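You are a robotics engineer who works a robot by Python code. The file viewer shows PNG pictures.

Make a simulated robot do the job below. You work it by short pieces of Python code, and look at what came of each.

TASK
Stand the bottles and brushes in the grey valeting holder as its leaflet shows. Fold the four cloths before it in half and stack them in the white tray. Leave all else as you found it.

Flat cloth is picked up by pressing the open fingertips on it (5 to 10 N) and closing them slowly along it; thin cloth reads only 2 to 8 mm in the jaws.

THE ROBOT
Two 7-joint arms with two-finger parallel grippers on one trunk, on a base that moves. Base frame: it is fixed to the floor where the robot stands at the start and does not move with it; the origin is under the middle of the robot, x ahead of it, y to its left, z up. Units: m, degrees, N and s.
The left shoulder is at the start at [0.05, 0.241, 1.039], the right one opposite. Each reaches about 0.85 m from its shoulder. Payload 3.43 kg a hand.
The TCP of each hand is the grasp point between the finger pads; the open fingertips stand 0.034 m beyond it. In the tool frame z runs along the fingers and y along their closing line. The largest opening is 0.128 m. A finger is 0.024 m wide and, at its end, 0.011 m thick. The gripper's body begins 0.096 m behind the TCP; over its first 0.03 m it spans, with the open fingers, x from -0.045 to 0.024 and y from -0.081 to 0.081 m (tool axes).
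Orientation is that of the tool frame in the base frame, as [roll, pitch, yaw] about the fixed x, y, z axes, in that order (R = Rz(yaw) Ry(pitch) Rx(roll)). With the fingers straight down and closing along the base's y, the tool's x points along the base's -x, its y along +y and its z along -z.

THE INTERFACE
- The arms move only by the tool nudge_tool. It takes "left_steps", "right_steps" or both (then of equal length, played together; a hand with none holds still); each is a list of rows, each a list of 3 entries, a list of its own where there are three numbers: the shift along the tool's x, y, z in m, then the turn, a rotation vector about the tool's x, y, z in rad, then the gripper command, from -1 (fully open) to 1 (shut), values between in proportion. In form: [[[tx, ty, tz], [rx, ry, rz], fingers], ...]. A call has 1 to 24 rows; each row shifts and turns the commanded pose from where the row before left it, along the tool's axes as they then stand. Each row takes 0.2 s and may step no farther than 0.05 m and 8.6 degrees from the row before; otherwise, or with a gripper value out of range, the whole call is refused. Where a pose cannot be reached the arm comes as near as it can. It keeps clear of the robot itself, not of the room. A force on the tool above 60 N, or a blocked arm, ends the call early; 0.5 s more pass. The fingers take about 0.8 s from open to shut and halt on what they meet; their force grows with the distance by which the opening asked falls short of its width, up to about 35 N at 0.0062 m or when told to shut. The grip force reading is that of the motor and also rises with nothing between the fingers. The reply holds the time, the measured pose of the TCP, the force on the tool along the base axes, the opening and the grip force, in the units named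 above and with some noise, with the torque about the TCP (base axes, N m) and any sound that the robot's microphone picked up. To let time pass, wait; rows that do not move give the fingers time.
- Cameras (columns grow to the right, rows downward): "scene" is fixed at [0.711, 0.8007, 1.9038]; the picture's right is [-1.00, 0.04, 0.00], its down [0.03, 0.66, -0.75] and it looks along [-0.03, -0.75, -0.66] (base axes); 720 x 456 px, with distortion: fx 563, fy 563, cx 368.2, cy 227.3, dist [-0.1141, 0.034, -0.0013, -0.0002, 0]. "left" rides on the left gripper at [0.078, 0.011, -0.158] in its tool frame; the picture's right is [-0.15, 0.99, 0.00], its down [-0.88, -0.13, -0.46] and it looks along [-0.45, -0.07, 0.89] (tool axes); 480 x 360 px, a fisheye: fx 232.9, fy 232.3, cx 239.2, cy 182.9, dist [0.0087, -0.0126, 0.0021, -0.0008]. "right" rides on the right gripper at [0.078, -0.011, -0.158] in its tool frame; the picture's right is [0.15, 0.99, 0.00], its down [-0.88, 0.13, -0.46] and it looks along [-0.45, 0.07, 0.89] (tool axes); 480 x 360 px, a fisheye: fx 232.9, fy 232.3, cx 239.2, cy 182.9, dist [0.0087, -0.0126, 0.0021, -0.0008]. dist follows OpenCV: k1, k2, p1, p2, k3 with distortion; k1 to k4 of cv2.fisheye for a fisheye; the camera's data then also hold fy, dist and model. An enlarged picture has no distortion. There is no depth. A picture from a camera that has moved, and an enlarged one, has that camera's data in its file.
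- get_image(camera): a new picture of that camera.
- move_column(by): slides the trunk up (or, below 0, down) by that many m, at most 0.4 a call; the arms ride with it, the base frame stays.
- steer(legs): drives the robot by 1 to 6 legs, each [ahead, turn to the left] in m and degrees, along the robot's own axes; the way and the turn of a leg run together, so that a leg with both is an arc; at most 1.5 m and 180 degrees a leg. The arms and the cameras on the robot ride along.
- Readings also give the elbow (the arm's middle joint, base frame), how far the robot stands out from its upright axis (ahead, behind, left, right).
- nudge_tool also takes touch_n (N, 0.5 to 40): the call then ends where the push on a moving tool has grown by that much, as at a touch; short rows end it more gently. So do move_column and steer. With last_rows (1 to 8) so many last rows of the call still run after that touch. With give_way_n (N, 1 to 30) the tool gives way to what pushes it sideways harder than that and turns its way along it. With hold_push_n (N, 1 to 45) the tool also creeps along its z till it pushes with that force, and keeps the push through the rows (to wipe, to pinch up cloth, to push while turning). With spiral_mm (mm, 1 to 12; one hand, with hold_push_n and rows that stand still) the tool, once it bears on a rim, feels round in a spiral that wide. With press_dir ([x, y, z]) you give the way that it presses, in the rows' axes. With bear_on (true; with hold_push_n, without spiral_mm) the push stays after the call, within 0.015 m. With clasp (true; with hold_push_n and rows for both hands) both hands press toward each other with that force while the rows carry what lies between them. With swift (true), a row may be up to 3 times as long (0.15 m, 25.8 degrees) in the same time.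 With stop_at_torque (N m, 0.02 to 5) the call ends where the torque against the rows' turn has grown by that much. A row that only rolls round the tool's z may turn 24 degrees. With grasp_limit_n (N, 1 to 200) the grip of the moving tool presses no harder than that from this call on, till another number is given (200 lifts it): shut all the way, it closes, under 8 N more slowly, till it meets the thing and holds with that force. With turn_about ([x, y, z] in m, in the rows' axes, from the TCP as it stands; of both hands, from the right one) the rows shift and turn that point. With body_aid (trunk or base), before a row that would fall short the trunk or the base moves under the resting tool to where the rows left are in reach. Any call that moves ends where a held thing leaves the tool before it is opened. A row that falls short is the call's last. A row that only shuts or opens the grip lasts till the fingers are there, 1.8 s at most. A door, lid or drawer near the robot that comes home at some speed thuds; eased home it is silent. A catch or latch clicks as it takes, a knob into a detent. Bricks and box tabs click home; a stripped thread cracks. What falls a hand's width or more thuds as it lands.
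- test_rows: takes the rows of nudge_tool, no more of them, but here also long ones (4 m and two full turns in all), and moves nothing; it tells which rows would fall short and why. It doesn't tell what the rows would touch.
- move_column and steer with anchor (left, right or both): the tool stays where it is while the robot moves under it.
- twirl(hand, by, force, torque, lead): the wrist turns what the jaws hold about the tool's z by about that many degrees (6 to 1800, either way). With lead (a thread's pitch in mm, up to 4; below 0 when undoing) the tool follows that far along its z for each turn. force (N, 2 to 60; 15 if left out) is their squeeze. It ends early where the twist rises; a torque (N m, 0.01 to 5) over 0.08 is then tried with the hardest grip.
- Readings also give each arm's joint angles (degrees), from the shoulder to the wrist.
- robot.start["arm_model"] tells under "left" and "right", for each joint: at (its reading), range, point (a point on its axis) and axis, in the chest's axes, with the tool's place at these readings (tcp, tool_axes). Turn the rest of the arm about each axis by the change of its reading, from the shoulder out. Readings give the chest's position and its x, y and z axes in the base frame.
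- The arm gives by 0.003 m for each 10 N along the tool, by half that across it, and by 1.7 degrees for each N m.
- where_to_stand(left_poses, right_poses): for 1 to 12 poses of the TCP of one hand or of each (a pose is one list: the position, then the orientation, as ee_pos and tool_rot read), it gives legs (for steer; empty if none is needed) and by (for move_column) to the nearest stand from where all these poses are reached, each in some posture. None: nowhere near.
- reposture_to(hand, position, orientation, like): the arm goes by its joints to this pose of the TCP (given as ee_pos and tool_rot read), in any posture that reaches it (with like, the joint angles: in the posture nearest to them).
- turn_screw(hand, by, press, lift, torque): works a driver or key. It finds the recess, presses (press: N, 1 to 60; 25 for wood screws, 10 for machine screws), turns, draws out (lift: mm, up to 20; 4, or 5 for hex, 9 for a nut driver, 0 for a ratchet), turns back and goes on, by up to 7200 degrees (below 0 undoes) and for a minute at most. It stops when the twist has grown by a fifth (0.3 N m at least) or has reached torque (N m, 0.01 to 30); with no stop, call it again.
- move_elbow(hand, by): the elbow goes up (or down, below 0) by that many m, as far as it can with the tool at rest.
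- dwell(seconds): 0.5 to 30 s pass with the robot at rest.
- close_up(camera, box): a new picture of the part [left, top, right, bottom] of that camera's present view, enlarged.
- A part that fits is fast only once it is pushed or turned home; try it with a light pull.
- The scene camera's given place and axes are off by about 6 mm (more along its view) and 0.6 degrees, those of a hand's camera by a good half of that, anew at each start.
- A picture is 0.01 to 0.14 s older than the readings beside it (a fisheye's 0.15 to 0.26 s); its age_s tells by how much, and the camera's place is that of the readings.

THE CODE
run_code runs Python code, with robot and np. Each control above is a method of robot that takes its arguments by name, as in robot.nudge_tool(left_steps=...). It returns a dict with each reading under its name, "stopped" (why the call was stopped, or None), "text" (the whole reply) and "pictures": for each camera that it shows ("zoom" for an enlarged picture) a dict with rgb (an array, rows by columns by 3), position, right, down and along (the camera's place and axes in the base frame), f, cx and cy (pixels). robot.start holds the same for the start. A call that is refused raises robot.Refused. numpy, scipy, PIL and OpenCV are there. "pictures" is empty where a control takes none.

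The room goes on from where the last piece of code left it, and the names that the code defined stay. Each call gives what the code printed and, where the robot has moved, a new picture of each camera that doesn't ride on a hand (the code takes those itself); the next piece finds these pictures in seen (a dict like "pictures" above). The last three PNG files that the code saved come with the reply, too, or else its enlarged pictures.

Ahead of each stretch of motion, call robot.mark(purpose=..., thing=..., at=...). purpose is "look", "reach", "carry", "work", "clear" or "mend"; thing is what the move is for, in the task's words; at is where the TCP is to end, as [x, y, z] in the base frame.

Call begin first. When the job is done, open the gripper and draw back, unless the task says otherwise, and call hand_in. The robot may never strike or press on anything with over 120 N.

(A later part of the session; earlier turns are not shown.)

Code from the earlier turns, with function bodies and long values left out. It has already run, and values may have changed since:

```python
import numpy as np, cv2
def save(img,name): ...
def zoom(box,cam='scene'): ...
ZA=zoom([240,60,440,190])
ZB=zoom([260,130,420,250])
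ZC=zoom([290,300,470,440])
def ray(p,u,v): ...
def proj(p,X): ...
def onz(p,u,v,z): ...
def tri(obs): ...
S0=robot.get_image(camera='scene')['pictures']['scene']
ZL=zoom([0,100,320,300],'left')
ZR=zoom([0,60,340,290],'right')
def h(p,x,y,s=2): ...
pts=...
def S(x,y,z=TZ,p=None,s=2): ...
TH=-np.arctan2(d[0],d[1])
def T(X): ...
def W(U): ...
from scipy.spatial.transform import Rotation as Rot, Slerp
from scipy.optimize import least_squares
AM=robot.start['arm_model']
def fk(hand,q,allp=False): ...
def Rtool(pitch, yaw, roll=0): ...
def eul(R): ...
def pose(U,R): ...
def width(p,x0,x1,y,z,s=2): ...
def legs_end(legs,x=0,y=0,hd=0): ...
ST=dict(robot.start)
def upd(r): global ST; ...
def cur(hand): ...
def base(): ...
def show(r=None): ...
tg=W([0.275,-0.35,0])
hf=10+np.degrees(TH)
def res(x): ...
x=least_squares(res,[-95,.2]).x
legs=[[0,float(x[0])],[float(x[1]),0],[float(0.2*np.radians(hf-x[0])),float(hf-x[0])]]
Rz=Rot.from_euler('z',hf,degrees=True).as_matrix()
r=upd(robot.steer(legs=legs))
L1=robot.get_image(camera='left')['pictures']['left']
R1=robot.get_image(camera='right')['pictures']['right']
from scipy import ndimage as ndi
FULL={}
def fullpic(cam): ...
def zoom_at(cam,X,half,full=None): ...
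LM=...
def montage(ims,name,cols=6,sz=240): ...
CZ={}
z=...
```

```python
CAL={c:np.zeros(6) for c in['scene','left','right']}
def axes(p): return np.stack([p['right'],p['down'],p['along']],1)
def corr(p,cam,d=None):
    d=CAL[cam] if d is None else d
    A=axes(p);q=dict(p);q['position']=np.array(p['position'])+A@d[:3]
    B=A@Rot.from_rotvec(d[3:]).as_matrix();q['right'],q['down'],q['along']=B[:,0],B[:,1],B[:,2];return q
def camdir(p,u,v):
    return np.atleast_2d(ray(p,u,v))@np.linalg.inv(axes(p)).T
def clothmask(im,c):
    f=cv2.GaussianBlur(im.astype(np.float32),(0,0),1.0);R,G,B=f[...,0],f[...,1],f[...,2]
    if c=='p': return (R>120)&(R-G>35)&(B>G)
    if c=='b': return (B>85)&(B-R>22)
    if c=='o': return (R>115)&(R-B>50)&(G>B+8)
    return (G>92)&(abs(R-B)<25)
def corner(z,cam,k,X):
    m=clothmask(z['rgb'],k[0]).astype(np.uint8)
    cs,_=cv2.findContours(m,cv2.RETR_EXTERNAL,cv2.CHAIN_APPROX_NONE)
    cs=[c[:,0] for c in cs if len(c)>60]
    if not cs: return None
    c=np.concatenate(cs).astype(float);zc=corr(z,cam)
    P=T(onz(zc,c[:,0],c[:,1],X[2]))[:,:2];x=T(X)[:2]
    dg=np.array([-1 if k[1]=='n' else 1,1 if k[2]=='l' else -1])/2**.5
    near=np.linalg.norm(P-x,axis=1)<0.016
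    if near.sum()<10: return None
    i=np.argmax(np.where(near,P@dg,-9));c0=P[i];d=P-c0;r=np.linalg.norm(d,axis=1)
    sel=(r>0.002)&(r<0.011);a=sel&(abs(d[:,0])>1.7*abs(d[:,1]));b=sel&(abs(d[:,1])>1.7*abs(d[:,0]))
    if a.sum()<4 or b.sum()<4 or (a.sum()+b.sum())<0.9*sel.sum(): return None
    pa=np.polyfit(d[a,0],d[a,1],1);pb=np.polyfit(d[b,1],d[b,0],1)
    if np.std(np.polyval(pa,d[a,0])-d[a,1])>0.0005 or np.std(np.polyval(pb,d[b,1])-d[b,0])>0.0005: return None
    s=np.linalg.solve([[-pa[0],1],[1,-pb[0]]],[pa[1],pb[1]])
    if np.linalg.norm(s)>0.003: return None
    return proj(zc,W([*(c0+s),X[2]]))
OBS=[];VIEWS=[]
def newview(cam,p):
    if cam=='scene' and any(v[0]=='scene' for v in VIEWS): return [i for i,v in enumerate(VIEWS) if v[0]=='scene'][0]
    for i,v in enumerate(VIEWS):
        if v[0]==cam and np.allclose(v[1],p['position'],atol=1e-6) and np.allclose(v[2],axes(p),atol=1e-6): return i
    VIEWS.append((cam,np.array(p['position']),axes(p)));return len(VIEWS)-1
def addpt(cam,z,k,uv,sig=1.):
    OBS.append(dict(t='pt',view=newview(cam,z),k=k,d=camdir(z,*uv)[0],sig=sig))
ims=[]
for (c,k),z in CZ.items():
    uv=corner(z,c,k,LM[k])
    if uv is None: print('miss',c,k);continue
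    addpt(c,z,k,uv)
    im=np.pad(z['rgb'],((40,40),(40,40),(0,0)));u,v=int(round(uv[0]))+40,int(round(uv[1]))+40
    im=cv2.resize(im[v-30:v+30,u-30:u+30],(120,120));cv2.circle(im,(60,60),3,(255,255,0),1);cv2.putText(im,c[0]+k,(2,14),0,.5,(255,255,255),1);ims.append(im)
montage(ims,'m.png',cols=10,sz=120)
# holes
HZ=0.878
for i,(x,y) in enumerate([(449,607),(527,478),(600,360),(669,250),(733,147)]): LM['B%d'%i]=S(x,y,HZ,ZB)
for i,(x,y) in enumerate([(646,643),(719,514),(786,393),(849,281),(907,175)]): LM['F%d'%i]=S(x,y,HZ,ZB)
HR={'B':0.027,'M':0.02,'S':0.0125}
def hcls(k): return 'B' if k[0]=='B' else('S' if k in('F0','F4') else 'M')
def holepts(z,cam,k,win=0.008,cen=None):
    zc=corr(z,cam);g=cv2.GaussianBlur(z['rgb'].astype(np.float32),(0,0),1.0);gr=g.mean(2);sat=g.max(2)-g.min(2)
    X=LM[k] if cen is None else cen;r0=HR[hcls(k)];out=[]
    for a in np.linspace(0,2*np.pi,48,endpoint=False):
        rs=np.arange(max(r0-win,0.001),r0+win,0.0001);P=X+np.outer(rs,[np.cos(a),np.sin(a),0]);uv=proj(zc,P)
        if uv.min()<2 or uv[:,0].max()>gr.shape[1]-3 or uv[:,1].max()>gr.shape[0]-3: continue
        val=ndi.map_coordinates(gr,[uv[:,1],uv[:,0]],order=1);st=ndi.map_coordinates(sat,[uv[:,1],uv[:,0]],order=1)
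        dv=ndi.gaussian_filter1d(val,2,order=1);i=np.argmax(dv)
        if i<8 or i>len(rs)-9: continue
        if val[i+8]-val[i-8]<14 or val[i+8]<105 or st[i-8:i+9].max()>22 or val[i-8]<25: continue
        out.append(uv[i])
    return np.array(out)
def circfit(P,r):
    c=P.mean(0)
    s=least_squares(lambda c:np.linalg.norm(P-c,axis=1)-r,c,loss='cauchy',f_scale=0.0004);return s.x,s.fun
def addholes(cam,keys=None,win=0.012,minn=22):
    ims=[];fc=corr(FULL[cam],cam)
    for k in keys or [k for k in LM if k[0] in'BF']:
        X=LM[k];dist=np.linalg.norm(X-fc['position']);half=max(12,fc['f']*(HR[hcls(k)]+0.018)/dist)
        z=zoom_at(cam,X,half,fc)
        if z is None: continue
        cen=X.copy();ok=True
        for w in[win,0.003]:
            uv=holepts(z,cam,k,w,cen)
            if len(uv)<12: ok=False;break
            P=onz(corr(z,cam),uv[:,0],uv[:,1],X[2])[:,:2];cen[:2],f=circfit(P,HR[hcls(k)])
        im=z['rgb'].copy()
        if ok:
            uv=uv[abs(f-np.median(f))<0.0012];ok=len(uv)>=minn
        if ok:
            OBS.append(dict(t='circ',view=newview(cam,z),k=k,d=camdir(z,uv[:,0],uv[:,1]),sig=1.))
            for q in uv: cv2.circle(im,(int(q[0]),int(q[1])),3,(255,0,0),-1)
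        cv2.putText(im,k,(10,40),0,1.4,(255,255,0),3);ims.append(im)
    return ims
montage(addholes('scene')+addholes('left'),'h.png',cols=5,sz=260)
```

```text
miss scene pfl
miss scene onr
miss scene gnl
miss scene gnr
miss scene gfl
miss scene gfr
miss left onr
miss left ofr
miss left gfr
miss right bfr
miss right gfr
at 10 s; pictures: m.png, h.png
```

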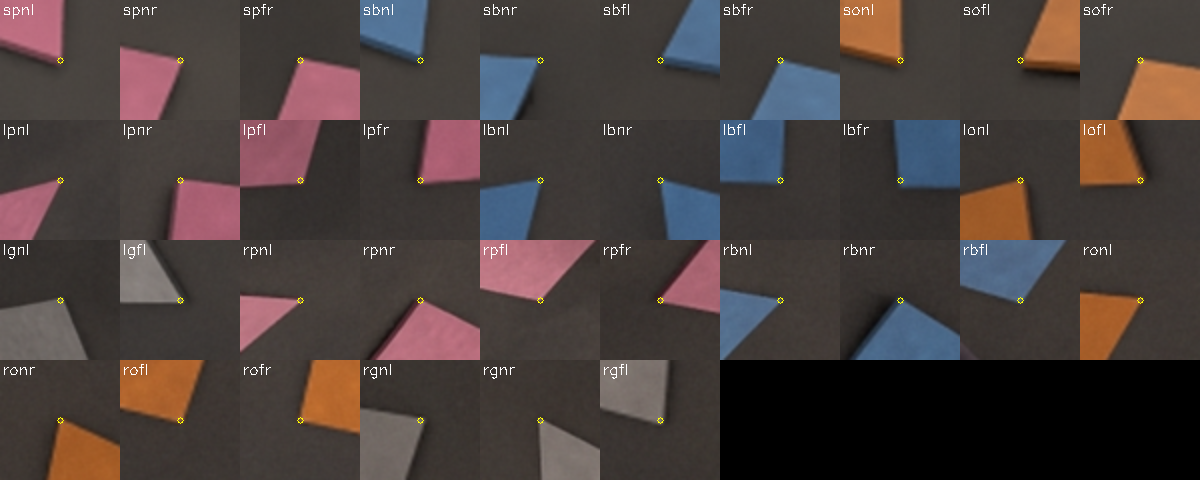

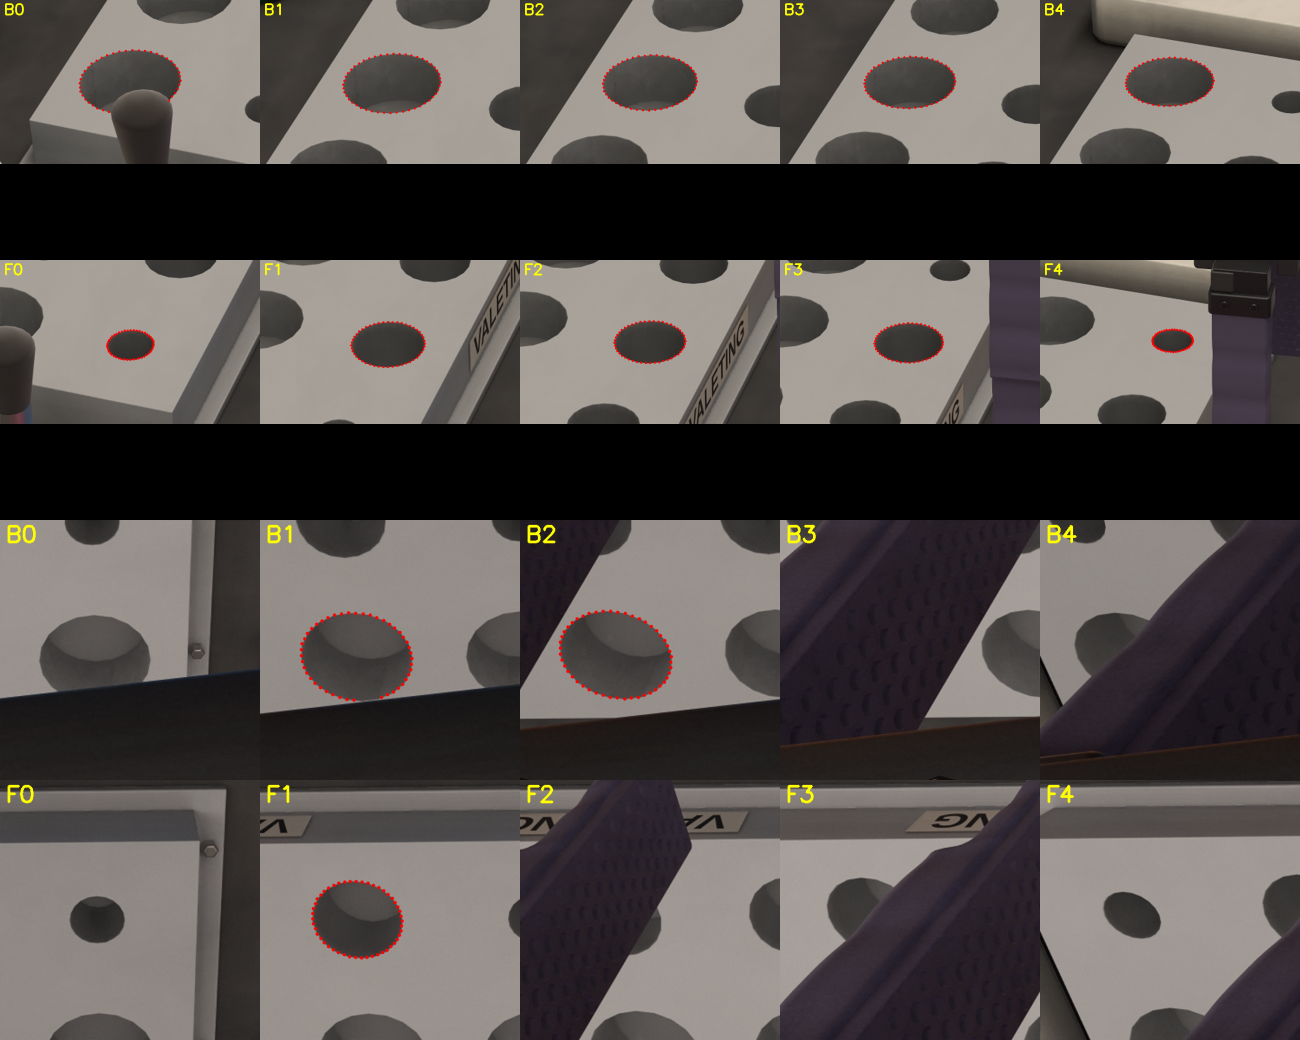

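```python
for k,nm in dict(pnl='pink_near_left',pnr='pink_near_right',bnl='blue_near_left',bnr='blue_near_right',bfl='blue_far_left',bfr='blue_far_right',onl='or_near_left',onr='or_near_right',ofl='or_far_left',ofr='or_far_right',gnl='gr_near_left',gfl='gr_far_left').items():
    for p,u,v in pts[nm]:
        if p is ZL: addpt('left',p,k,(u,v),2.5)
        if p is ZR: addpt('right',p,k,(u,v),3.5)
VD={}
def BA(verbose=True):
    global HZ,CZ_,HR
    keys=sorted({o['k'] for o in OBS});cams=['scene','left','right']
    nv=len(VIEWS);ki={k:i for i,k in enumerate(keys)}
    x0=np.concatenate([CAL[c] for c in cams]+[VD.get(i,np.zeros(6)) for i in range(nv)]+[LM[k] for k in keys]+[[HZ,LM['bnl'][2],HR['B'],HR['M'],HR['S']]])
    def f(x,split=False):
        cal={c:x[6*i:6*i+6] for i,c in enumerate(cams)};vd=x[18:18+6*nv].reshape(nv,6);L=x[18+6*nv:-5].reshape(-1,3);hz,cz=x[-5:-3];hr=dict(zip('BMS',x[-3:]))
        R=[]
        for c in cams: R.append(cal[c]/np.array([.006]*3+[.0105]*3)*(1 if c=='scene' else 1.7))
        V=[]
        for i,(c,p,A) in enumerate(VIEWS):
            d=cal[c]+vd[i];V.append((p+A@d[:3],A@Rot.from_rotvec(d[3:]).as_matrix()))
            R.append(vd[i]/(np.array([.0005]*3+[.0012]*3) if c!='scene' else 1e-5))
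        for k,i in ki.items():
            if k[0] in'BF' and len(k)==2: R.append([(L[i,2]-hz)/.0001])
            elif len(k)==3 and k[0] in 'pbog': R.append([(L[i,2]-cz)/.0007])
            R.append((L[i]-LM[k])/.1)
        out=[]
        for o in OBS:
            p,A=V[o['view']];X=L[ki[o['k']]];d=o['d']@A.T
            if o['t']=='pt':
                e=np.cross(d,X-p);s=.0009*o['sig'];rr=e/s;rr=rr/np.sqrt(np.sqrt(1+rr@rr/4));out.append(np.linalg.norm(e))
            else:
                P=p+d*((X[2]-p[2])/d[:,2:3]);e=np.linalg.norm(P[:,:2]-X[:2],axis=1)-(hr[hcls(o['k'])] if 'r' not in o else o['r'])
                rr=e/(.0008*o['sig']);out.append(np.sqrt(np.mean(e**2)))
            R.append(rr)
        return out if split else np.concatenate(R)
    s=least_squares(f,x0,x_scale=0.001,max_nfev=30);x=s.x
    C=np.linalg.inv(s.jac.T@s.jac);sd=np.sqrt(np.diag(C))
    for i,c in enumerate(cams):
        CAL[c]=x[6*i:6*i+6]
        if verbose: print(c,(CAL[c][:3]*1e3).round(1),np.degrees(CAL[c][3:]).round(2),'sd',(sd[6*i:6*i+3]*1e3).round(1),np.degrees(sd[6*i+3:6*i+6]).round(2))
    for i in range(nv): VD[i]=x[18+6*i:24+6*i]
    for k,i in ki.items():
        j=18+6*nv+3*i;LM[k]=x[j:j+3]
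        if verbose and not(len(k)==3 and k[0] in 'pbog'): print(k,T(LM[k]),(sd[j:j+3]*1e3).round(1))
    HZ=x[-5];HR=dict(zip('BMS',x[-3:]));e=f(x,True)
    if verbose:
        print('HZ',HZ,'cloth z',x[-4],HR,'cost',s.cost)
        for i in range(nv): print(i,VIEWS[i][0],(VD[i][:3]*1e3).round(1),np.degrees(VD[i][3:]).round(2),' '.join('%s:%.1f'%(o['k'],a*1e3) for o,a in zip(OBS,e) if o['view']==i))
BA()
ims=addholes('left',['B0','F0','F4'],win=0.005);montage(ims,'h.png',cols=5,sz=260)
BA()
```

```text
scene [ 3.3  1.3 -3. ] [ 0.42 -0.01  0.58] sd [3.8 3.3 4.1] [0.09 0.12 0.12]
left [-0.3 -0.3 -0.4] [ 0.2   0.06 -0.02] sd [2.4 2.4 2.4] [0.14 0.1  0.11]
right [-0.9  0.8  1.1] [ 0.02 -0.28  0.05] sd [2.4 2.5 2.4] [0.19 0.12 0.12]
B0 [ 0.9417 -0.1501  0.8804] [2.9 2.7 2.7]
B1 [ 0.9408 -0.2318  0.8804] [2.9 2.7 2.7]
B2 [ 0.9398 -0.3135  0.8804] [2.9 2.7 2.7]
B3 [ 0.9388 -0.3953  0.8804] [2.9 2.8 2.7]
B4 [ 0.9379 -0.4771  0.8804] [2.9 2.9 2.7]
F0 [ 0.862  -0.149   0.8804] [2.8 2.6 2.7]
F1 [ 0.861  -0.2308  0.8804] [2.7 2.6 2.7]
F2 [ 0.8601 -0.3125  0.8804] [2.8 2.7 2.7]
F3 [ 0.8591 -0.3943  0.8804] [2.8 2.7 2.7]
F4 [ 0.8582 -0.476   0.8804] [2.8 2.8 2.7]
HZ 0.8803755846298317 cloth z 0.8418175971383641 {'B': np.float64(0.027276678247250337), 'M': np.float64(0.020361194313071217), 'S': np.float64(0.01245360098247533)} cost 13.959074157668335
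0 scene [ 0.  0. -0.] [ 0. -0.  0.] pnl:0.1 pnr:0.1 pfr:0.1 bnl:0.4 bnr:1.6 bfl:0.2 bfr:0.3 onl:0.3 ofl:0.2 ofr:0.1 B0:0.1 B1:0.1 B2:0.1 B3:0.1 B4:0.1 F0:0.1 F1:0.1 F2:0.1 F3:0.1 F4:0.1
1 left [ 0.1 -0.1  0. ] [ 0.01  0.02 -0.  ] pnl:0.4 pnr:0.2 pfl:0.1 pfr:0.1 bnl:0.0 bnr:0.6 bfl:0.1 bfr:0.3 onl:0.1 ofl:0.1 gnl:0.4 gfl:0.4 B1:0.1 B2:0.1 F1:0.1
2 right [-0.1 -0.   0.1] [ 0.01 -0.01  0.02] pnl:0.1 pnr:0.1 pfl:0.2 pfr:0.2 bnl:0.3 bnr:1.0 bfl:0.1 onl:0.4 onr:0.1 ofl:0.2 ofr:0.2 gnl:0.2 gnr:0.0 gfl:0.4
3 left [-0.1  0.1 -0.1] [-0.01 -0.02  0.  ] pnl:2.1 pnr:1.5 bnl:0.6 bnr:1.4 bfl:0.5 bfr:0.3 onl:1.2 ofl:0.7 ofr:0.7 gfl:0.4
4 right [ 0.   0.1 -0.1] [-0.01  0.   -0.02] pnr:4.1 bnl:1.4 bnr:1.9 onl:0.7 onr:1.1 ofr:0.6 gnl:3.0 gfl:1.4
scene [ 3.4  0.4 -2.9] [ 0.39 -0.01  0.59] sd [3.6 3.  4.1] [0.07 0.11 0.11]
left [-0.3 -0.4 -0.3] [ 0.22  0.04 -0.03] sd [2.4 2.4 2.4] [0.13 0.1  0.11]
right [-1.1  0.7  1.1] [ 0.03 -0.29  0.05] sd [2.4 2.5 2.4] [0.19 0.11 0.12]
B0 [ 0.9417 -0.1503  0.8803] [2.8 2.7 2.7]
B1 [ 0.9407 -0.232   0.8803] [2.8 2.7 2.7]
B2 [ 0.9397 -0.3136  0.8803] [2.8 2.7 2.7]
B3 [ 0.9387 -0.3954  0.8803] [2.8 2.8 2.7]
B4 [ 0.9377 -0.477   0.8803] [2.8 2.8 2.7]
F0 [ 0.862  -0.1493  0.8803] [2.7 2.6 2.7]
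F1 [ 0.861  -0.2309  0.8803] [2.7 2.6 2.7]
F2 [ 0.8599 -0.3126  0.8803] [2.7 2.6 2.7]
F3 [ 0.859  -0.3943  0.8803] [2.7 2.7 2.7]
F4 [ 0.858  -0.4759  0.8803] [2.7 2.7 2.7]
HZ 0.880306434203908 cloth z 0.8417125644723891 {'B': np.float64(0.02726804112711453), 'M': np.float64(0.020353761696996046), 'S': np.float64(0.012450828776958937)} cost 14.453644694609284
0 scene [ 0.  0. -0.] [ 0. -0.  0.] pnl:0.2 pnr:0.2 pfr:0.2 bnl:0.3 bnr:1.6 bfl:0.2 bfr:0.3 onl:0.3 ofl:0.1 ofr:0.2 B0:0.1 B1:0.1 B2:0.1 B3:0.1 B4:0.1 F0:0.1 F1:0.1 F2:0.1 F3:0.1 F4:0.1
1 left [ 0.1 -0.1  0. ] [ 0.01  0.01 -0.  ] pnl:0.4 pnr:0.2 pfl:0.1 pfr:0.1 bnl:0.0 bnr:0.6 bfl:0.1 bfr:0.3 onl:0.1 ofl:0.1 gnl:0.5 gfl:0.3 B1:0.1 B2:0.1 F1:0.1 B0:0.1 F0:0.1 F4:0.1
2 right [-0.1 -0.   0.1] [ 0.01 -0.01  0.02] pnl:0.1 pnr:0.1 pfl:0.2 pfr:0.2 bnl:0.3 bnr:1.0 bfl:0.2 onl:0.4 onr:0.1 ofl:0.2 ofr:0.2 gnl:0.3 gnr:0.0 gfl:0.3
3 left [-0.1  0.1 -0. ] [-0.01 -0.01  0.  ] pnl:2.2 pnr:1.6 bnl:0.6 bnr:1.4 bfl:0.6 bfr:0.4 onl:1.1 ofl:0.7 ofr:0.6 gfl:0.5
4 right [ 0.   0.1 -0.1] [-0.01  0.   -0.02] pnr:4.1 bnl:1.4 bnr:1.9 onl:0.8 onr:1.1 ofr:0.5 gnl:2.9 gfl:1.4
at 10 s; pictures: h.png
```

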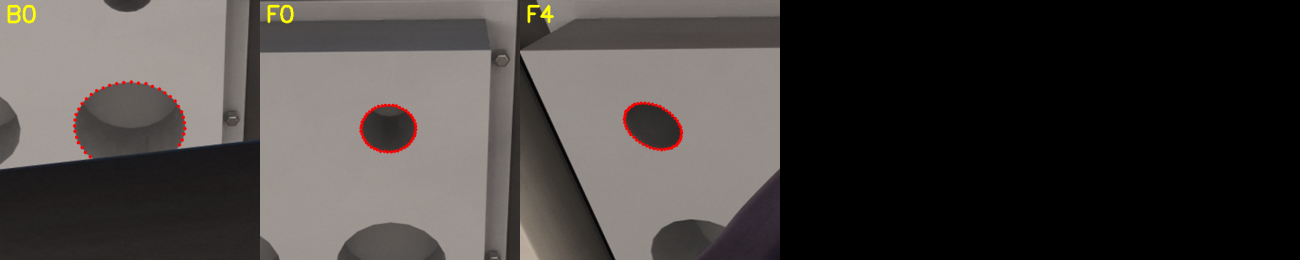

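```python
d=LM['B0']-LM['B4'];TH=-np.arctan2(d[0],d[1]);print(np.degrees(TH))
TZ=0.839
SH={'big':dict(r=.025,hs=.119,rc=.014,h=.157,hc=.023),'small':dict(r=.0182,hs=.093,rc=.014,h=.127,hc=.023)}
def parts(sh): # rounded cylinders (r,z0,z1,rho)
    if 'parts' in sh: return sh['parts']
    return [(sh['r'],0,sh['hs'],.002),(sh['rc'],sh['h']-sh['hc'],sh['h'],.0015)]
def raysd(o,D,b,a,sh):
    c=b+a*0.08;w=o-b
    Dp=D-np.outer(D@a,a);wp=w-a*(w@a);t0=-(Dp@wp)/np.maximum((Dp*Dp).sum(1),1e-6)
    best=[]
    for r,z0,z1,rho in parts(sh):
        def sd(t):
            P=w+D*t[:,None];z=P@a;q=np.linalg.norm(P-np.outer(z,a),axis=1)
            dx=q-(r-rho);dz=np.abs(z-(z0+z1)/2)-((z1-z0)/2-rho)
            return np.hypot(np.maximum(dx,0),np.maximum(dz,0))+np.minimum(np.maximum(dx,dz),0)-rho
        lo=t0-.25;hi=t0+.25
        for _ in range(32):
            m1=lo+(hi-lo)*.382;m2=lo+(hi-lo)*.618;s=sd(m1)<sd(m2);hi=np.where(s,m2,hi);lo=np.where(s,lo,m1)
        best.append(sd((lo+hi)/2))
    return np.min(best,0)
def ring(b,a,r,z,n=64):
    e1=np.cross(a,[1,0,0]);e1/=np.linalg.norm(e1);e2=np.cross(a,e1);t=np.linspace(0,2*np.pi,n,endpoint=False)
    return b+a*z+r*(np.outer(np.cos(t),e1)+np.outer(np.sin(t),e2))
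def silh(zc,b,a,sh):
    H,Wd=zc['rgb'].shape[:2];m=np.zeros((H,Wd),np.uint8)
    for r,z0,z1,rho in parts(sh):
        P=np.concatenate([ring(b,a,r-rho,z0),ring(b,a,r-rho*.3,z0+rho*.3),ring(b,a,r,z0+rho),ring(b,a,r,z1-rho),ring(b,a,r-rho*.3,z1-rho*.3),ring(b,a,r-rho,z1)])
        cv2.fillConvexPoly(m,np.round(cv2.convexHull(proj(zc,P).astype(np.float32))*16).astype(np.int32),1,shift=4)
    ex=np.zeros_like(m)
    if 'hs' in sh:
        P=np.concatenate([ring(b,a,sh['r']+.001,sh['hs']-.002),ring(b,a,sh['r']+.001,sh['hs']+.003),ring(b,a,sh['rc']+.002,sh['h']-sh['hc']+.001)])
        cv2.fillConvexPoly(ex,np.round(cv2.convexHull(proj(zc,P).astype(np.float32))).astype(np.int32),1)
    return m,ex
HUE=dict(red=2,yellow=23,green=70,blue=106,purple=138,pink=168,teal=88,brown=11,orange=10)
def colmask(im,name):
    f=cv2.GaussianBlur(im,(0,0),0.8);hsv=cv2.cvtColor(f,cv2.COLOR_RGB2HSV).astype(float)
    if name=='white': return ((hsv[...,1]<50)&(hsv[...,2]>95)).astype(np.float32)
    dh=np.abs((hsv[...,0]-HUE[name]+90)%180-90)
    return ((dh<11)&(hsv[...,1]>(95 if name not in('pink','purple') else 80))).astype(np.float32)
def edges(zc,b,a,sh,name,win):
    m,ex=silh(zc,b,a,sh);cs,_=cv2.findContours(m,cv2.RETR_LIST,cv2.CHAIN_APPROX_NONE)
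    if not cs: return np.zeros((0,2))
    c=np.concatenate([c[::5,0] for c in cs]);H,Wd=m.shape
    wp=max(5,win*zc['f']/((b+a*.07-zc['position'])@zc['along']))
    c=c[(ex[c[:,1],c[:,0]]==0)&(c[:,0]>3)&(c[:,1]>3)&(c[:,0]<Wd-4)&(c[:,1]<H-4)]
    g=cv2.GaussianBlur(m.astype(np.float32),(0,0),3);gy,gx=np.gradient(g);n=-np.stack([gx[c[:,1],c[:,0]],gy[c[:,1],c[:,0]]],1);n/=np.linalg.norm(n,axis=1,keepdims=True)+1e-9
    cm=colmask(zc['rgb'],name);f=cv2.GaussianBlur(zc['rgb'].astype(np.float32),(0,0),0.8);ts=np.arange(-wp-4,wp+4,.25);out=[]
    for p,nn in zip(c,n):
        uv=p+np.outer(ts,nn);co=[uv[:,1],uv[:,0]];v=ndi.map_coordinates(cm,co,order=1,mode='nearest')
        idx=np.where((v[:-1]>=.5)&(v[1:]<.5))[0];idx=[i for i in idx if 16<=i<len(ts)-17 and v[i-14:i-2].min()>.5 and v[i+3:i+15].max()<.5]
        if not idx: continue
        i=min(idx,key=lambda i:abs(ts[i]))
        col=np.stack([ndi.map_coordinates(f[...,k],co,order=1,mode='nearest') for k in range(3)],1)
        gr=np.linalg.norm(ndi.gaussian_filter1d(col,2,axis=0,order=1),axis=1);j=i-10+np.argmax(gr[i-10:i+11])
        if gr[j]<0.5 or j in(i-10,i+10): continue
        out.append(uv[j])
    return np.array(out).reshape(-1,2)
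def zoom_obj(cam,b,a,sh,mar=.012):
    fc=corr(FULL[cam],cam);top=parts(sh)[-1][2];r=max(p[0] for p in parts(sh))
    uv=proj(fc,np.concatenate([ring(b,a,r+mar,-mar,16),ring(b,a,r+mar,top+mar,16)]));H,Wd=fc['rgb'].shape[:2]
    box=[max(0,uv[:,0].min()),max(0,uv[:,1].min()),min(Wd,uv[:,0].max()),min(H,uv[:,1].max())]
    return zoom([int(round(x)) for x in box],cam)
UP=np.array([0,0,1.])
def fitobj(name,b,sh,views,free='xy',a=UP,shape=(),wins=(.012,.005,.002,.0015),prior=None):
    sh=dict(sh);b=np.array(b,float);a=np.array(a,float)
    for win in wins:
        E=[]
        for zc in views:
            uv=edges(zc,b,a,sh,name,win);E.append(uv)
        D=[np.atleast_2d(ray(zc,uv[:,0],uv[:,1])) if len(uv) else None for zc,uv in zip(views,E)]
        def un(x):
            bb=b+np.array([x[0],x[1],x[2]*('z' in free)]);aa=a+np.array([x[3],x[4],0])*('t' in free)*10;aa=aa/np.linalg.norm(aa);s=dict(sh)
            for i,k in enumerate(shape): s[k]=sh[k]+x[5+i]
            return bb,aa,s
        def f(x):
            bb,aa,s=un(x);R=[raysd(zc['position'],d,bb,aa,s) for zc,d in zip(views,D) if d is not None]+[x*.02]
            if prior: R.append(prior(bb,aa))
            return np.concatenate(R)
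        s=least_squares(lambda x:f(x*1e-3)*1e3,np.zeros(5+len(shape)),loss='cauchy',f_scale=max(.4,win*150),diff_step=None,x_scale=1.,jac=lambda x:np.stack([(f((x+e*.05)*1e-3)-f((x-e*.05)*1e-3))*1e3/.1 for e in np.eye(len(x))],1),max_nfev=15)
        b,a,sh=un(s.x*1e-3)
    ims=[]
    for zc,uv in zip(views,E):
        im=zc['rgb'].copy();m,_=silh(zc,b,a,sh);cs,_=cv2.findContours(m,cv2.RETR_LIST,cv2.CHAIN_APPROX_NONE);cv2.drawContours(im,cs,-1,(255,255,255),1)
        for q in uv: cv2.circle(im,(int(round(q[0])),int(round(q[1]))),1,(0,255,255),-1)
        ims.append(im)
    return b,a,sh,ims,[len(e) for e in E],np.median(abs(s.fun))
OBJ={};KIND={}
ims=[]
for k,p,(x,y),kind in [('red',ZC,(659,391),'big'),('pink',ZC,(376,210),'small'),('yellow',ZA,(198,686),'big'),('green',ZA,(340,502),'big'),('purple',ZA,(371,244),'big'),('teal',ZA,(414,191),'small'),('blue',ZA,(614,117),'big'),('brown',ZA,(1251,178),'small')]:
    sh=SH[kind];b=S(x,y,TZ+sh['h'],corr(p,'scene'))-UP*sh['h'];KIND[k]=kind
    z=zoom_obj('scene',b,UP,sh) if k!='brown' else ZA
    b,a,s,im,n,e=fitobj(k,b,sh,[corr(z,'scene')],shape=('r','h','rc'));OBJ[k]=b;ims+=im
    print(k,T(b),{q:round(float(w),4) for q,w in s.items()},n,round(e,2))
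montage(ims,'m.png',cols=3,sz=480)
```

```text
-19.889427457329983
red [0.5841 0.3828 0.839 ] {'r': 0.026, 'hs': 0.119, 'rc': 0.014, 'h': 0.157, 'hc': 0.023} [90] 0.09
pink [0.7022 0.3176 0.839 ] {'r': 0.019, 'hs': 0.093, 'rc': 0.0136, 'h': 0.123, 'hc': 0.023} [67] 0.03
yellow [ 1.0792 -0.1939  0.839 ] {'r': 0.0261, 'hs': 0.119, 'rc': 0.0138, 'h': 0.1594, 'hc': 0.023} [120] 0.1
green [ 1.0807 -0.3446  0.839 ] {'r': 0.0261, 'hs': 0.119, 'rc': 0.0139, 'h': 0.1586, 'hc': 0.023} [86] 0.13
purple [ 1.1621 -0.5697  0.839 ] {'r': 0.0262, 'hs': 0.119, 'rc': 0.0139, 'h': 0.1588, 'hc': 0.023} [89] 0.09
teal [ 1.1934 -0.6899  0.839 ] {'r': 0.0189, 'hs': 0.093, 'rc': 0.0139, 'h': 0.1231, 'hc': 0.023} [75] 0.11
blue [ 1.0959 -0.7295  0.839 ] {'r': 0.0261, 'hs': 0.119, 'rc': 0.0138, 'h': 0.1587, 'hc': 0.023} [103] 0.09
brown [ 0.7807 -0.8224  0.839 ] {'r': 0.0178, 'hs': 0.093, 'rc': 0.0138, 'h': 0.127, 'hc': 0.023} [38] 0.23
at 10 s; pictures: m.png
```

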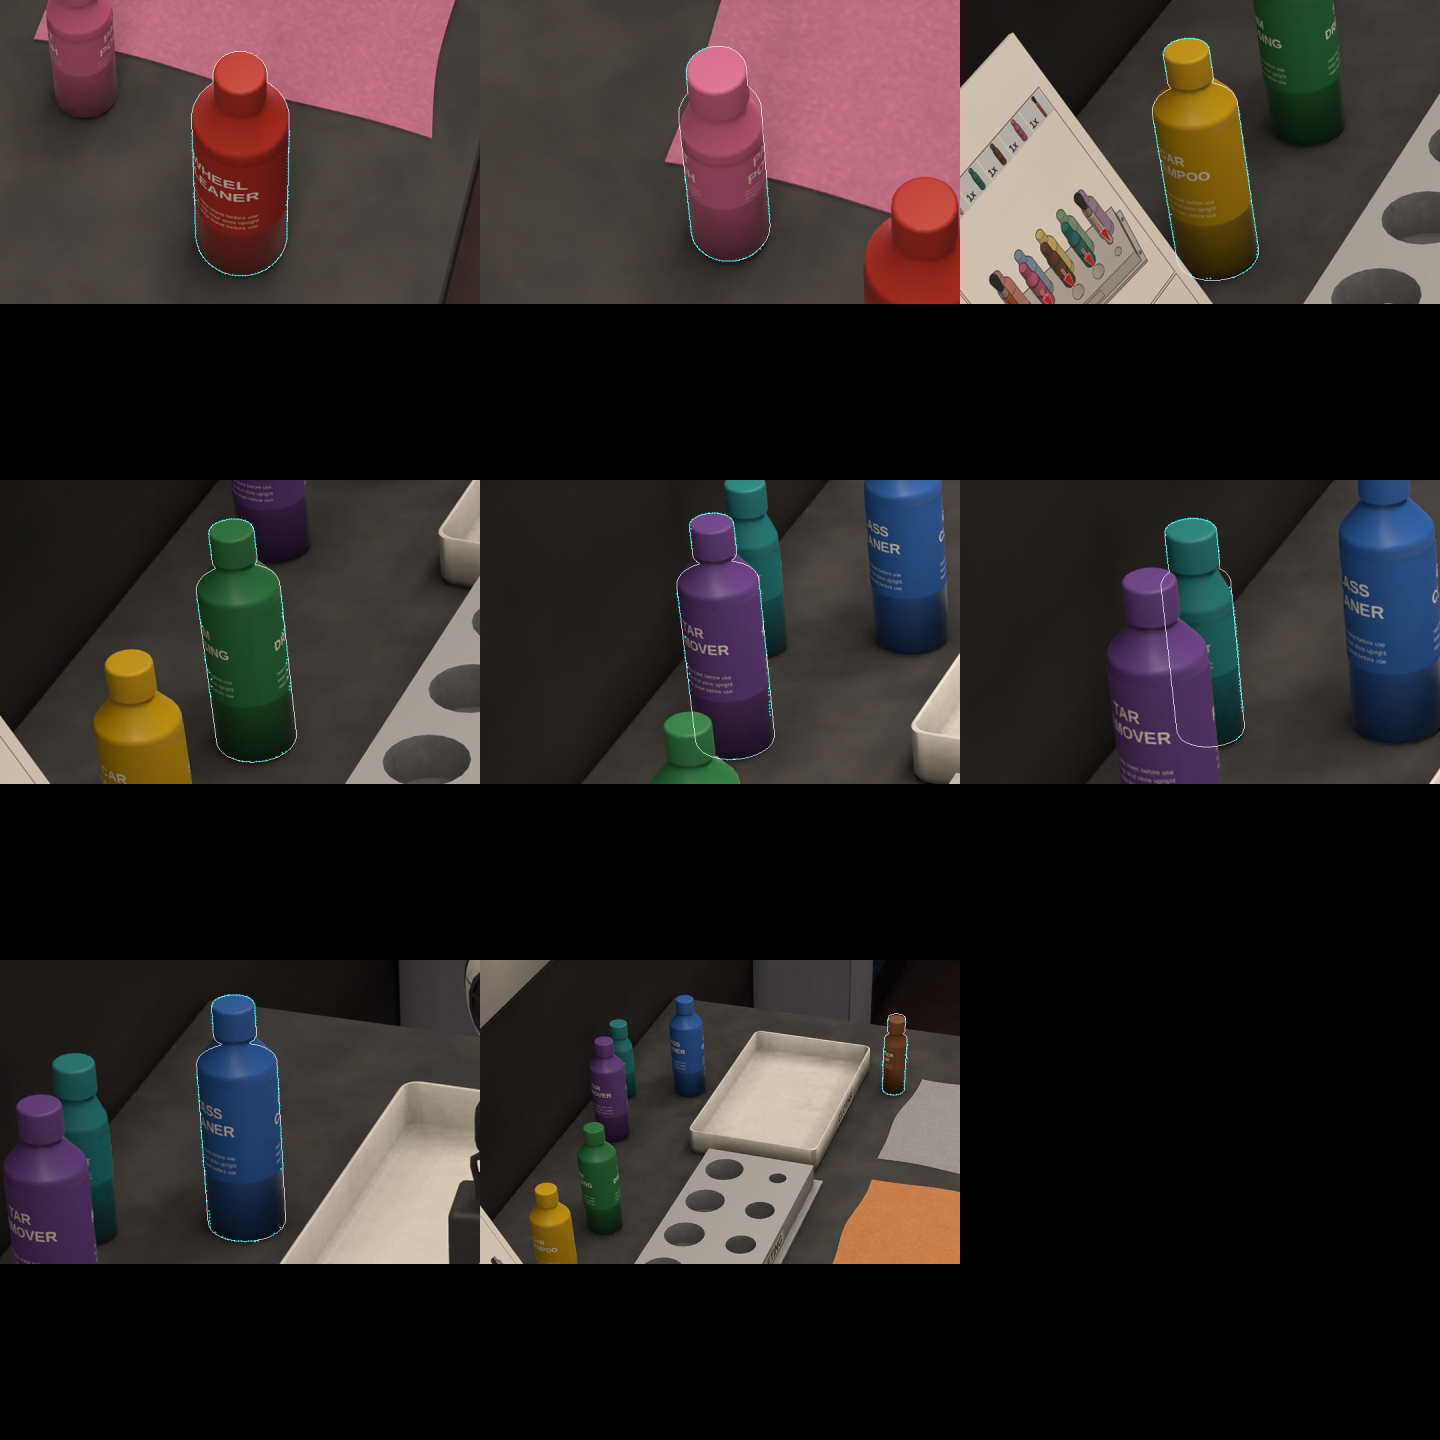

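```python
SH['big'].update(r=.026,h=.1588,hs=.118);SH['small'].update(r=.019,h=.1232,hs=.087)
sc=corr(S0,'scene')
print('edge',T(S(835,905,TZ,sc)),T(S(1008,201,TZ,sc)),T(S(191,713,TZ,sc)),T(S(640,152,TZ,sc)))
p,R=cur('right');at=p+W([0.06,0.02,0])+[0,0,.1]
robot.mark(purpose='reach',thing='green bottle',at=[float(a) for a in at])
r=upd(robot.move_column(by=0.1));show()
r=upd(robot.steer(legs=[[0.06,3.0]]));print(r.get('cut short'));show()
```

```text
edge [0.4632 0.4614 0.839 ] [ 0.4718 -1.0326  0.839 ] [1.2365 0.4602 0.839 ] [ 1.2366 -1.0245  0.839 ]
stopped None clock 11.3 base [ 0.2586 -0.3553  1.1382] 7.456941195664576
left [ 0.7161 -0.1319  1.2028] pitch 89.9 yaw 7.6 F [1.5, -0.3, -0.9] M [0.13, 0.23, 0.11] open 0.128 0.0 q [143.2, 18.5, -125.4, 66.4, -40.3, 100.1, -143.7] elb [ 0.4531 -0.003   1.371 ]
right [ 0.5963 -0.5131  1.2379] pitch 89.9 yaw 97.4 F [-1.9, 1.5, -0.4] M [-0.42, -0.53, -0.12] open 0.128 0.0 q [159.9, 39.7, -114.6, 98.3, -36.0, 107.1, -124.7] elb [ 0.4562 -0.758   1.37  ]
None
stopped None clock 12.6 base [ 0.317  -0.3461  1.1382] 10.421453756168464
left [ 0.7622 -0.0997  1.2035] pitch 89.9 yaw 10.6 F [1.1, 1.0, -0.4] M [-0.19, 0.1, 0.01] open 0.128 0.0 q [143.3, 18.5, -125.3, 66.3, -40.3, 100.2, -143.7] elb [0.4921 0.0153 1.371 ]
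right [ 0.6622 -0.4862  1.2381] pitch 89.9 yaw 100.4 F [-0.4, 0.0, 0.2] M [0.02, -0.07, -0.05] open 0.128 0.0 q [160.0, 39.7, -114.6, 98.3, -36.0, 107.1, -124.7] elb [ 0.534  -0.7384  1.37  ]
at 13 s; pictures: scene
```

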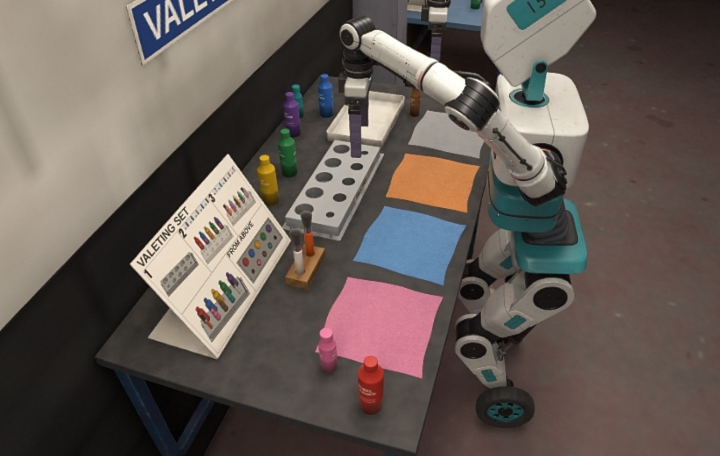

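```python
def addcorners(cam,keys=None):
    fc=corr(FULL[cam],cam);n=[]
    for k in keys or [k for k in LM if len(k)==3 and k[0] in 'pbog']:
        if (LM[k]-fc['position'])@fc['along']<0.05: continue
        z=zoom_at(cam,LM[k],22,fc)
        if z is None or z['f']<500: continue
        uv=corner(z,cam,k,LM[k])
        if uv is not None: addpt(cam,z,k,uv,1.3);n.append(k)
    return n
for c in['scene','left','right']: fullpic(c)
print(addcorners('left'),addcorners('right'))
ims=addholes('left',win=.005)+addholes('right',win=.005);montage(ims,'h.png',cols=7,sz=200)
BA()
def chest():
    return np.array(ST['chest position']),np.array(ST['chest axes']).T
def ik(hand,p,R,q0,w=0.01,ch=None,elb=None):
    c,A=ch or chest();pc=A.T@(np.array(p)-c);Rc=A.T@R;rg=np.array(AM[hand]['range']);q0=np.array(q0,float)
    def f(q):
        t,Rt,P,_=fk(hand,q,True);r=[(t-pc)*100,Rot.from_matrix(Rc.T@Rt).as_rotvec()*30,(q-q0)*w*.1]
        if elb is not None: r.append([(P[3][2]+c[2]-elb)*2])
        return np.concatenate(r)
    s=least_squares(f,np.clip(q0,rg[:,0]+.1,rg[:,1]-.1),bounds=(rg[:,0],rg[:,1]),max_nfev=80)
    t,Rt,P,_=fk(hand,s.x,True)
    return s.x,np.linalg.norm(t-pc),T(A@P[3]+c),T(A@P[5]+c)
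np.set_printoptions(precision=3,suppress=True,linewidth=170)
for nm,hd,U,pit,yaw in [('green',"right",[1.081,-.345,.987],25,15),('B3','right',[.944,-.384,.99],25,10),('teal','right',[1.193,-.69,.952],25,-8),('B1','right',[.944,-.22,.99],25,20),('brown','right',[.78,-.822,.952],25,-30),('yellow','left',[1.079,-.194,.987],25,-7),('red','left',[.584,.383,.987],25,55),('F4','left',[.864,-.465,.95],25,-25)]:
    for elb in[1.0,1.1,1.2]:
        q,e,el,wr=ik(hd,W(U),Rtool(pit,yaw),[70,20,-40,60,0,20,0],elb=elb);print(nm,q.round(0),round(e,4),el,wr)
```

```text
['pnl', 'pnr', 'pfl', 'pfr', 'bnl', 'bfl', 'bfr', 'ofl', 'ofr', 'gfl'] ['pnl', 'pnr', 'pfl', 'pfr', 'bnl', 'bnr', 'bfl', 'onl', 'onr', 'ofl', 'ofr', 'gnl', 'gnr', 'gfl']
scene [ 4.3  1.5 -3. ] [ 0.39 -0.06  0.46] sd [3.3 2.7 3.6] [0.05 0.09 0.09]
left [ 0.5 -0.6 -0.7] [ 0.3   0.06 -0.11] sd [2.3 2.3 2.4] [0.1  0.08 0.1 ]
right [-0.4  0.8  1.2] [ 0.02 -0.23 -0.02] sd [2.3 2.3 2.3] [0.11 0.09 0.1 ]
B0 [ 0.9434 -0.1372  0.8796] [2.6 2.5 2.6]
B1 [ 0.9436 -0.2189  0.8796] [2.6 2.5 2.6]
B2 [ 0.9438 -0.3006  0.8796] [2.6 2.5 2.6]
B3 [ 0.944  -0.3823  0.8796] [2.6 2.5 2.6]
B4 [ 0.9442 -0.464   0.8796] [2.6 2.6 2.6]
F0 [ 0.8638 -0.1373  0.8796] [2.5 2.4 2.6]
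F1 [ 0.864  -0.219   0.8796] [2.5 2.4 2.6]
F2 [ 0.8642 -0.3007  0.8796] [2.5 2.4 2.6]
F3 [ 0.8644 -0.3825  0.8796] [2.5 2.5 2.6]
F4 [ 0.8645 -0.4642  0.8796] [2.5 2.5 2.6]
HZ 0.8795595302079746 cloth z 0.841615029458659 {'B': np.float64(0.02726335673714482), 'M': np.float64(0.020368510282138562), 'S': np.float64(0.012456367666614373)} cost 28.09027607977508
0 scene [ 0.  0. -0.] [ 0. -0.  0.] pnl:0.2 pnr:0.2 pfr:0.2 bnl:0.4 bnr:1.7 bfl:0.4 bfr:0.4 onl:0.4 ofl:0.2 ofr:0.2 B0:0.1 B1:0.1 B2:0.1 B3:0.1 B4:0.1 F0:0.1 F1:0.1 F2:0.1 F3:0.1 F4:0.1
1 left [0.3 0.2 0.7] [-0.01  0.05 -0.04] pnl:0.2 pnr:0.2 pfl:0.1 pfr:0.1 bnl:0.1 bnr:0.9 bfl:0.2 bfr:0.5 onl:0.1 ofl:0.2 gnl:0.7 gfl:0.4 B1:0.1 B2:0.1 F1:0.1 B0:0.1 F0:0.1 F4:0.1
2 right [0.  0.2 0.4] [-0.02 -0.03  0.01] pnl:0.2 pnr:0.2 pfl:0.5 pfr:0.2 bnl:0.3 bnr:0.7 bfl:0.0 onl:0.4 onr:0.2 ofl:0.2 ofr:0.3 gnl:0.3 gnr:0.2 gfl:0.3
3 left [-0.1  0.1  0. ] [-0.01  0.   -0.01] pnl:2.3 pnr:1.5 bnl:0.6 bnr:1.4 bfl:0.6 bfr:0.3 onl:0.9 ofl:0.9 ofr:0.9 gfl:0.4
4 right [ 0.   0.1 -0.1] [-0.01 -0.   -0.02] pnr:3.9 bnl:1.1 bnr:1.8 onl:0.6 onr:1.1 ofr:0.5 gnl:3.1 gfl:1.6
5 left [-0.2 -0.4 -0.8] [ 0.04 -0.05  0.04] pnl:0.4 pnr:0.2 pfl:0.6 pfr:0.4 bnl:0.2 bfl:0.3 bfr:0.2 ofl:0.1 ofr:0.1 gfl:0.2 B0:0.1 B1:0.1 B3:0.1 B4:0.1 F0:0.1 F1:0.1 F2:0.1 F3:0.1 F4:0.1
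6 right [-0.  -0.2 -0.3] [0.03 0.03 0.01] pnl:0.3 pnr:0.4 pfl:0.1 pfr:0.2 bnl:0.1 bnr:1.1 bfl:0.1 onl:0.2 onr:0.2 ofl:0.2 ofr:0.4 gnl:0.5 gnr:0.4 gfl:0.3 B0:0.1 B1:0.1 B2:0.1 B3:0.1 B4:0.1 F1:0.1 F2:0.1 F3:0.1 F4:0.1
green [  63.   23.  -56.   78. -164.   56.   48.] 0.0 [ 0.691 -0.628  1.016] [ 0.874 -0.4    1.087]
green [  81.   28.  -85.   78. -155.   50.   68.] 0.0 [ 0.708 -0.651  1.095] [ 0.874 -0.4    1.087]
green [ 101.   24. -118.   78. -149.   40.   93.] 0.0 [ 0.711 -0.632  1.186] [ 0.874 -0.401  1.087]
B3 [  57.   36.  -61.  115.   10.  -80. -115.] 0.0 [ 0.661 -0.701  1.006] [ 0.733 -0.421  1.09 ]
B3 [ 81.  41. -89. 115.  17. -75. -95.] 0.0 [ 0.683 -0.717  1.101] [ 0.733 -0.421  1.09 ]
B3 [ 106.   37. -118.  115.   23.  -68.  -76.] 0.0 [ 0.688 -0.698  1.198] [ 0.733 -0.421  1.09 ]
teal [  61.   29.  -24.   42. -163.   36.   20.] 0.0 [ 0.682 -0.668  1.022] [ 0.981 -0.66   1.052]
teal [  79.   39.  -86.   42. -140.   26.   53.] 0.0 [ 0.687 -0.707  1.093] [ 0.981 -0.66   1.052]
teal [  97.   33. -140.   42. -128.   14.   86.] 0.0 [ 0.701 -0.682  1.157] [ 0.981 -0.66   1.052]
B1 [  63.   13.  -66.   96.    7.  -75. -118.] 0.0 [ 0.691 -0.577  1.006] [ 0.743 -0.293  1.09 ]
B1 [ 83.  17. -91.  96.  19. -70. -97.] 0.0 [ 0.718 -0.592  1.102] [ 0.743 -0.293  1.09 ]
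B1 [ 103.   13. -114.   96.   29.  -62.  -77.] 0.0 [ 0.714 -0.572  1.199] [ 0.743 -0.293  1.09 ]
brown [ 128.  127. -136.  140.    7.  -67. -112.] 0.0 [ 0.327 -0.848  1.017] [ 0.595 -0.715  1.052]
brown [  96.  115. -117.  140.    4.  -65.  -89.] 0.0 [ 0.351 -0.879  1.116] [ 0.595 -0.715  1.052]
brown [ 49. 112. -80. 140.   2. -64. -67.] 0.0 [ 0.393 -0.877  1.205] [ 0.595 -0.715  1.052]
yellow [  63.    2.  -44.   59. -163.   47.   26.] 0.0 [ 0.601 -0.05   1.01 ] [ 0.867 -0.168  1.087]
yellow [  82.   11.  -85.   59. -147.   37.   55.] 0.0 [ 0.615 -0.004  1.096] [ 0.867 -0.168  1.087]
yellow [ 100.    7. -122.   59. -138.   26.   84.] 0.0 [ 0.62  -0.023  1.181] [ 0.867 -0.168  1.087]
red [ 138.  124. -128.  120. -158.   61.   52.] 0.0 [0.178 0.143 1.009] [0.461 0.208 1.087]
red [ 104.  115. -109.  120. -159.   53.   74.] 0.0 [0.164 0.165 1.105] [0.461 0.208 1.087]
red [  61.  113.  -80.  120. -163.   48.   96.] 0.0 [0.182 0.172 1.192] [0.461 0.208 1.087]
F4 [  64.   -3.  -81.   92.    8.  -64. -116.] 0.0 [ 0.603 -0.085  1.006] [ 0.67  -0.375  1.05 ]
F4 [  84.   -3. -100.   92.   17.  -60.  -93.] 0.0 [ 0.631 -0.081  1.102] [ 0.67  -0.375  1.05 ]
F4 [ 104.  -10. -119.   92.   23.  -52.  -69.] 0.0 [ 0.626 -0.118  1.2  ] [ 0.67  -0.375  1.05 ]
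at 13 s; pictures: h.png
```

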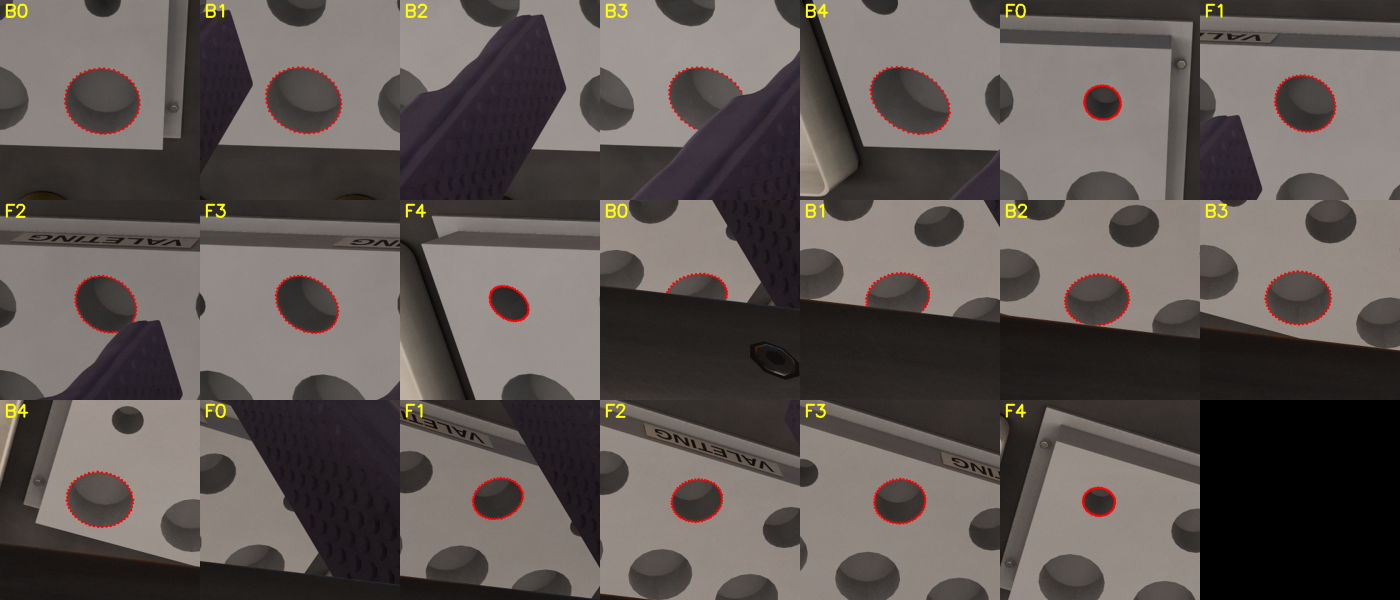

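```python
def refit(k,cams=('scene',),**kw):
    sh=SH[KIND[k]]
    for c in cams: fullpic(c)
    vs=[corr(zoom_obj(c,OBJ[k],UP,sh),c) for c in cams]
    b,a,s,im,n,e=fitobj(k,OBJ[k],sh,vs,**kw);print(k,T(b).round(4).tolist(),n,round(e,2));return b,a,s,im
np.set_printoptions(precision=4,suppress=True,linewidth=170)
ims=[]
for k in['green','yellow']:
    OBJ[k],_,_,im=refit(k,wins=(.004,.002,.0015));ims+=im
def jpath(hand,q1,n=11):
    q0=np.array(ST[hand+'_joint angles']);c,A=chest()
    for s in np.linspace(0,1,n):
        t,Rt,P,_=fk(hand,q0+(q1-q0)*s,True);z=T(A@Rt[:,2])
        print('%.1f'%s,'tcp',T(A@t+c).round(3),'z',z.round(2),'cam',T(A@(t+Rt@[.078,0,-.158])+c).round(3),'elb',T(A@P[3]+c).round(3))
Rg=Rtool(30,15);pg=OBJ['green']+UP*(SH['big']['h']-.008);pre=pg-Rg[:,2]*.075
q,e,el,wr=ik('right',pre,Rg,[90,30,-95,90,25,-60,-100],elb=1.13);print(q,e,el)
jpath('right',q)
```

```text
green [1.0804, -0.3413, 0.839] [82] 0.21
yellow [1.0788, -0.1912, 0.839] [120] 0.16
[  88.2017   35.1888  -86.2656   94.9606   35.1463  -61.943  -111.8039] 5.296106064075537e-07 [ 0.6996 -0.686   1.1311]
0.0 tcp [ 0.662 -0.486  1.238] z [ 0. -0. -1.] cam [ 0.585 -0.5    1.396] elb [ 0.535 -0.738  1.37 ]
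0.1 tcp [ 0.668 -0.401  1.226] z [-0.09  0.31 -0.95] cam [ 0.606 -0.466  1.378] elb [ 0.562 -0.731  1.359]
0.2 tcp [ 0.673 -0.324  1.236] z [-0.18  0.59 -0.79] cam [ 0.625 -0.431  1.368] elb [ 0.588 -0.724  1.344]
0.3 tcp [ 0.69  -0.262  1.262] z [-0.2   0.81 -0.55] cam [ 0.646 -0.398  1.366] elb [ 0.612 -0.717  1.325]
0.4 tcp [ 0.725 -0.22   1.293] z [-0.14  0.95 -0.29] cam [ 0.674 -0.372  1.367] elb [ 0.634 -0.711  1.304]
0.5 tcp [ 0.781 -0.2    1.315] z [ 0.02  1.   -0.06] cam [ 0.712 -0.353  1.366] elb [ 0.653 -0.705  1.28 ]
0.6 tcp [ 0.851 -0.201  1.314] z [0.26 0.96 0.08] cam [ 0.758 -0.344  1.358] elb [ 0.669 -0.7    1.253]
0.7 tcp [ 0.925 -0.221  1.282] z [0.52 0.85 0.1 ] cam [ 0.809 -0.343  1.335] elb [ 0.682 -0.695  1.225]
0.8 tcp [ 0.985 -0.258  1.218] z [ 0.74  0.68 -0.02] cam [ 0.858 -0.35   1.296] elb [ 0.692 -0.692  1.195]
0.9 tcp [ 1.019 -0.305  1.128] z [ 0.86  0.46 -0.24] cam [ 0.898 -0.364  1.241] elb [ 0.698 -0.688  1.163]
1.0 tcp [ 1.018 -0.358  1.027] z [ 0.84  0.22 -0.5 ] cam [ 0.923 -0.383  1.174] elb [ 0.7   -0.686  1.131]
at 13 s; pictures: 182_zoom.png, 184_zoom.png
```

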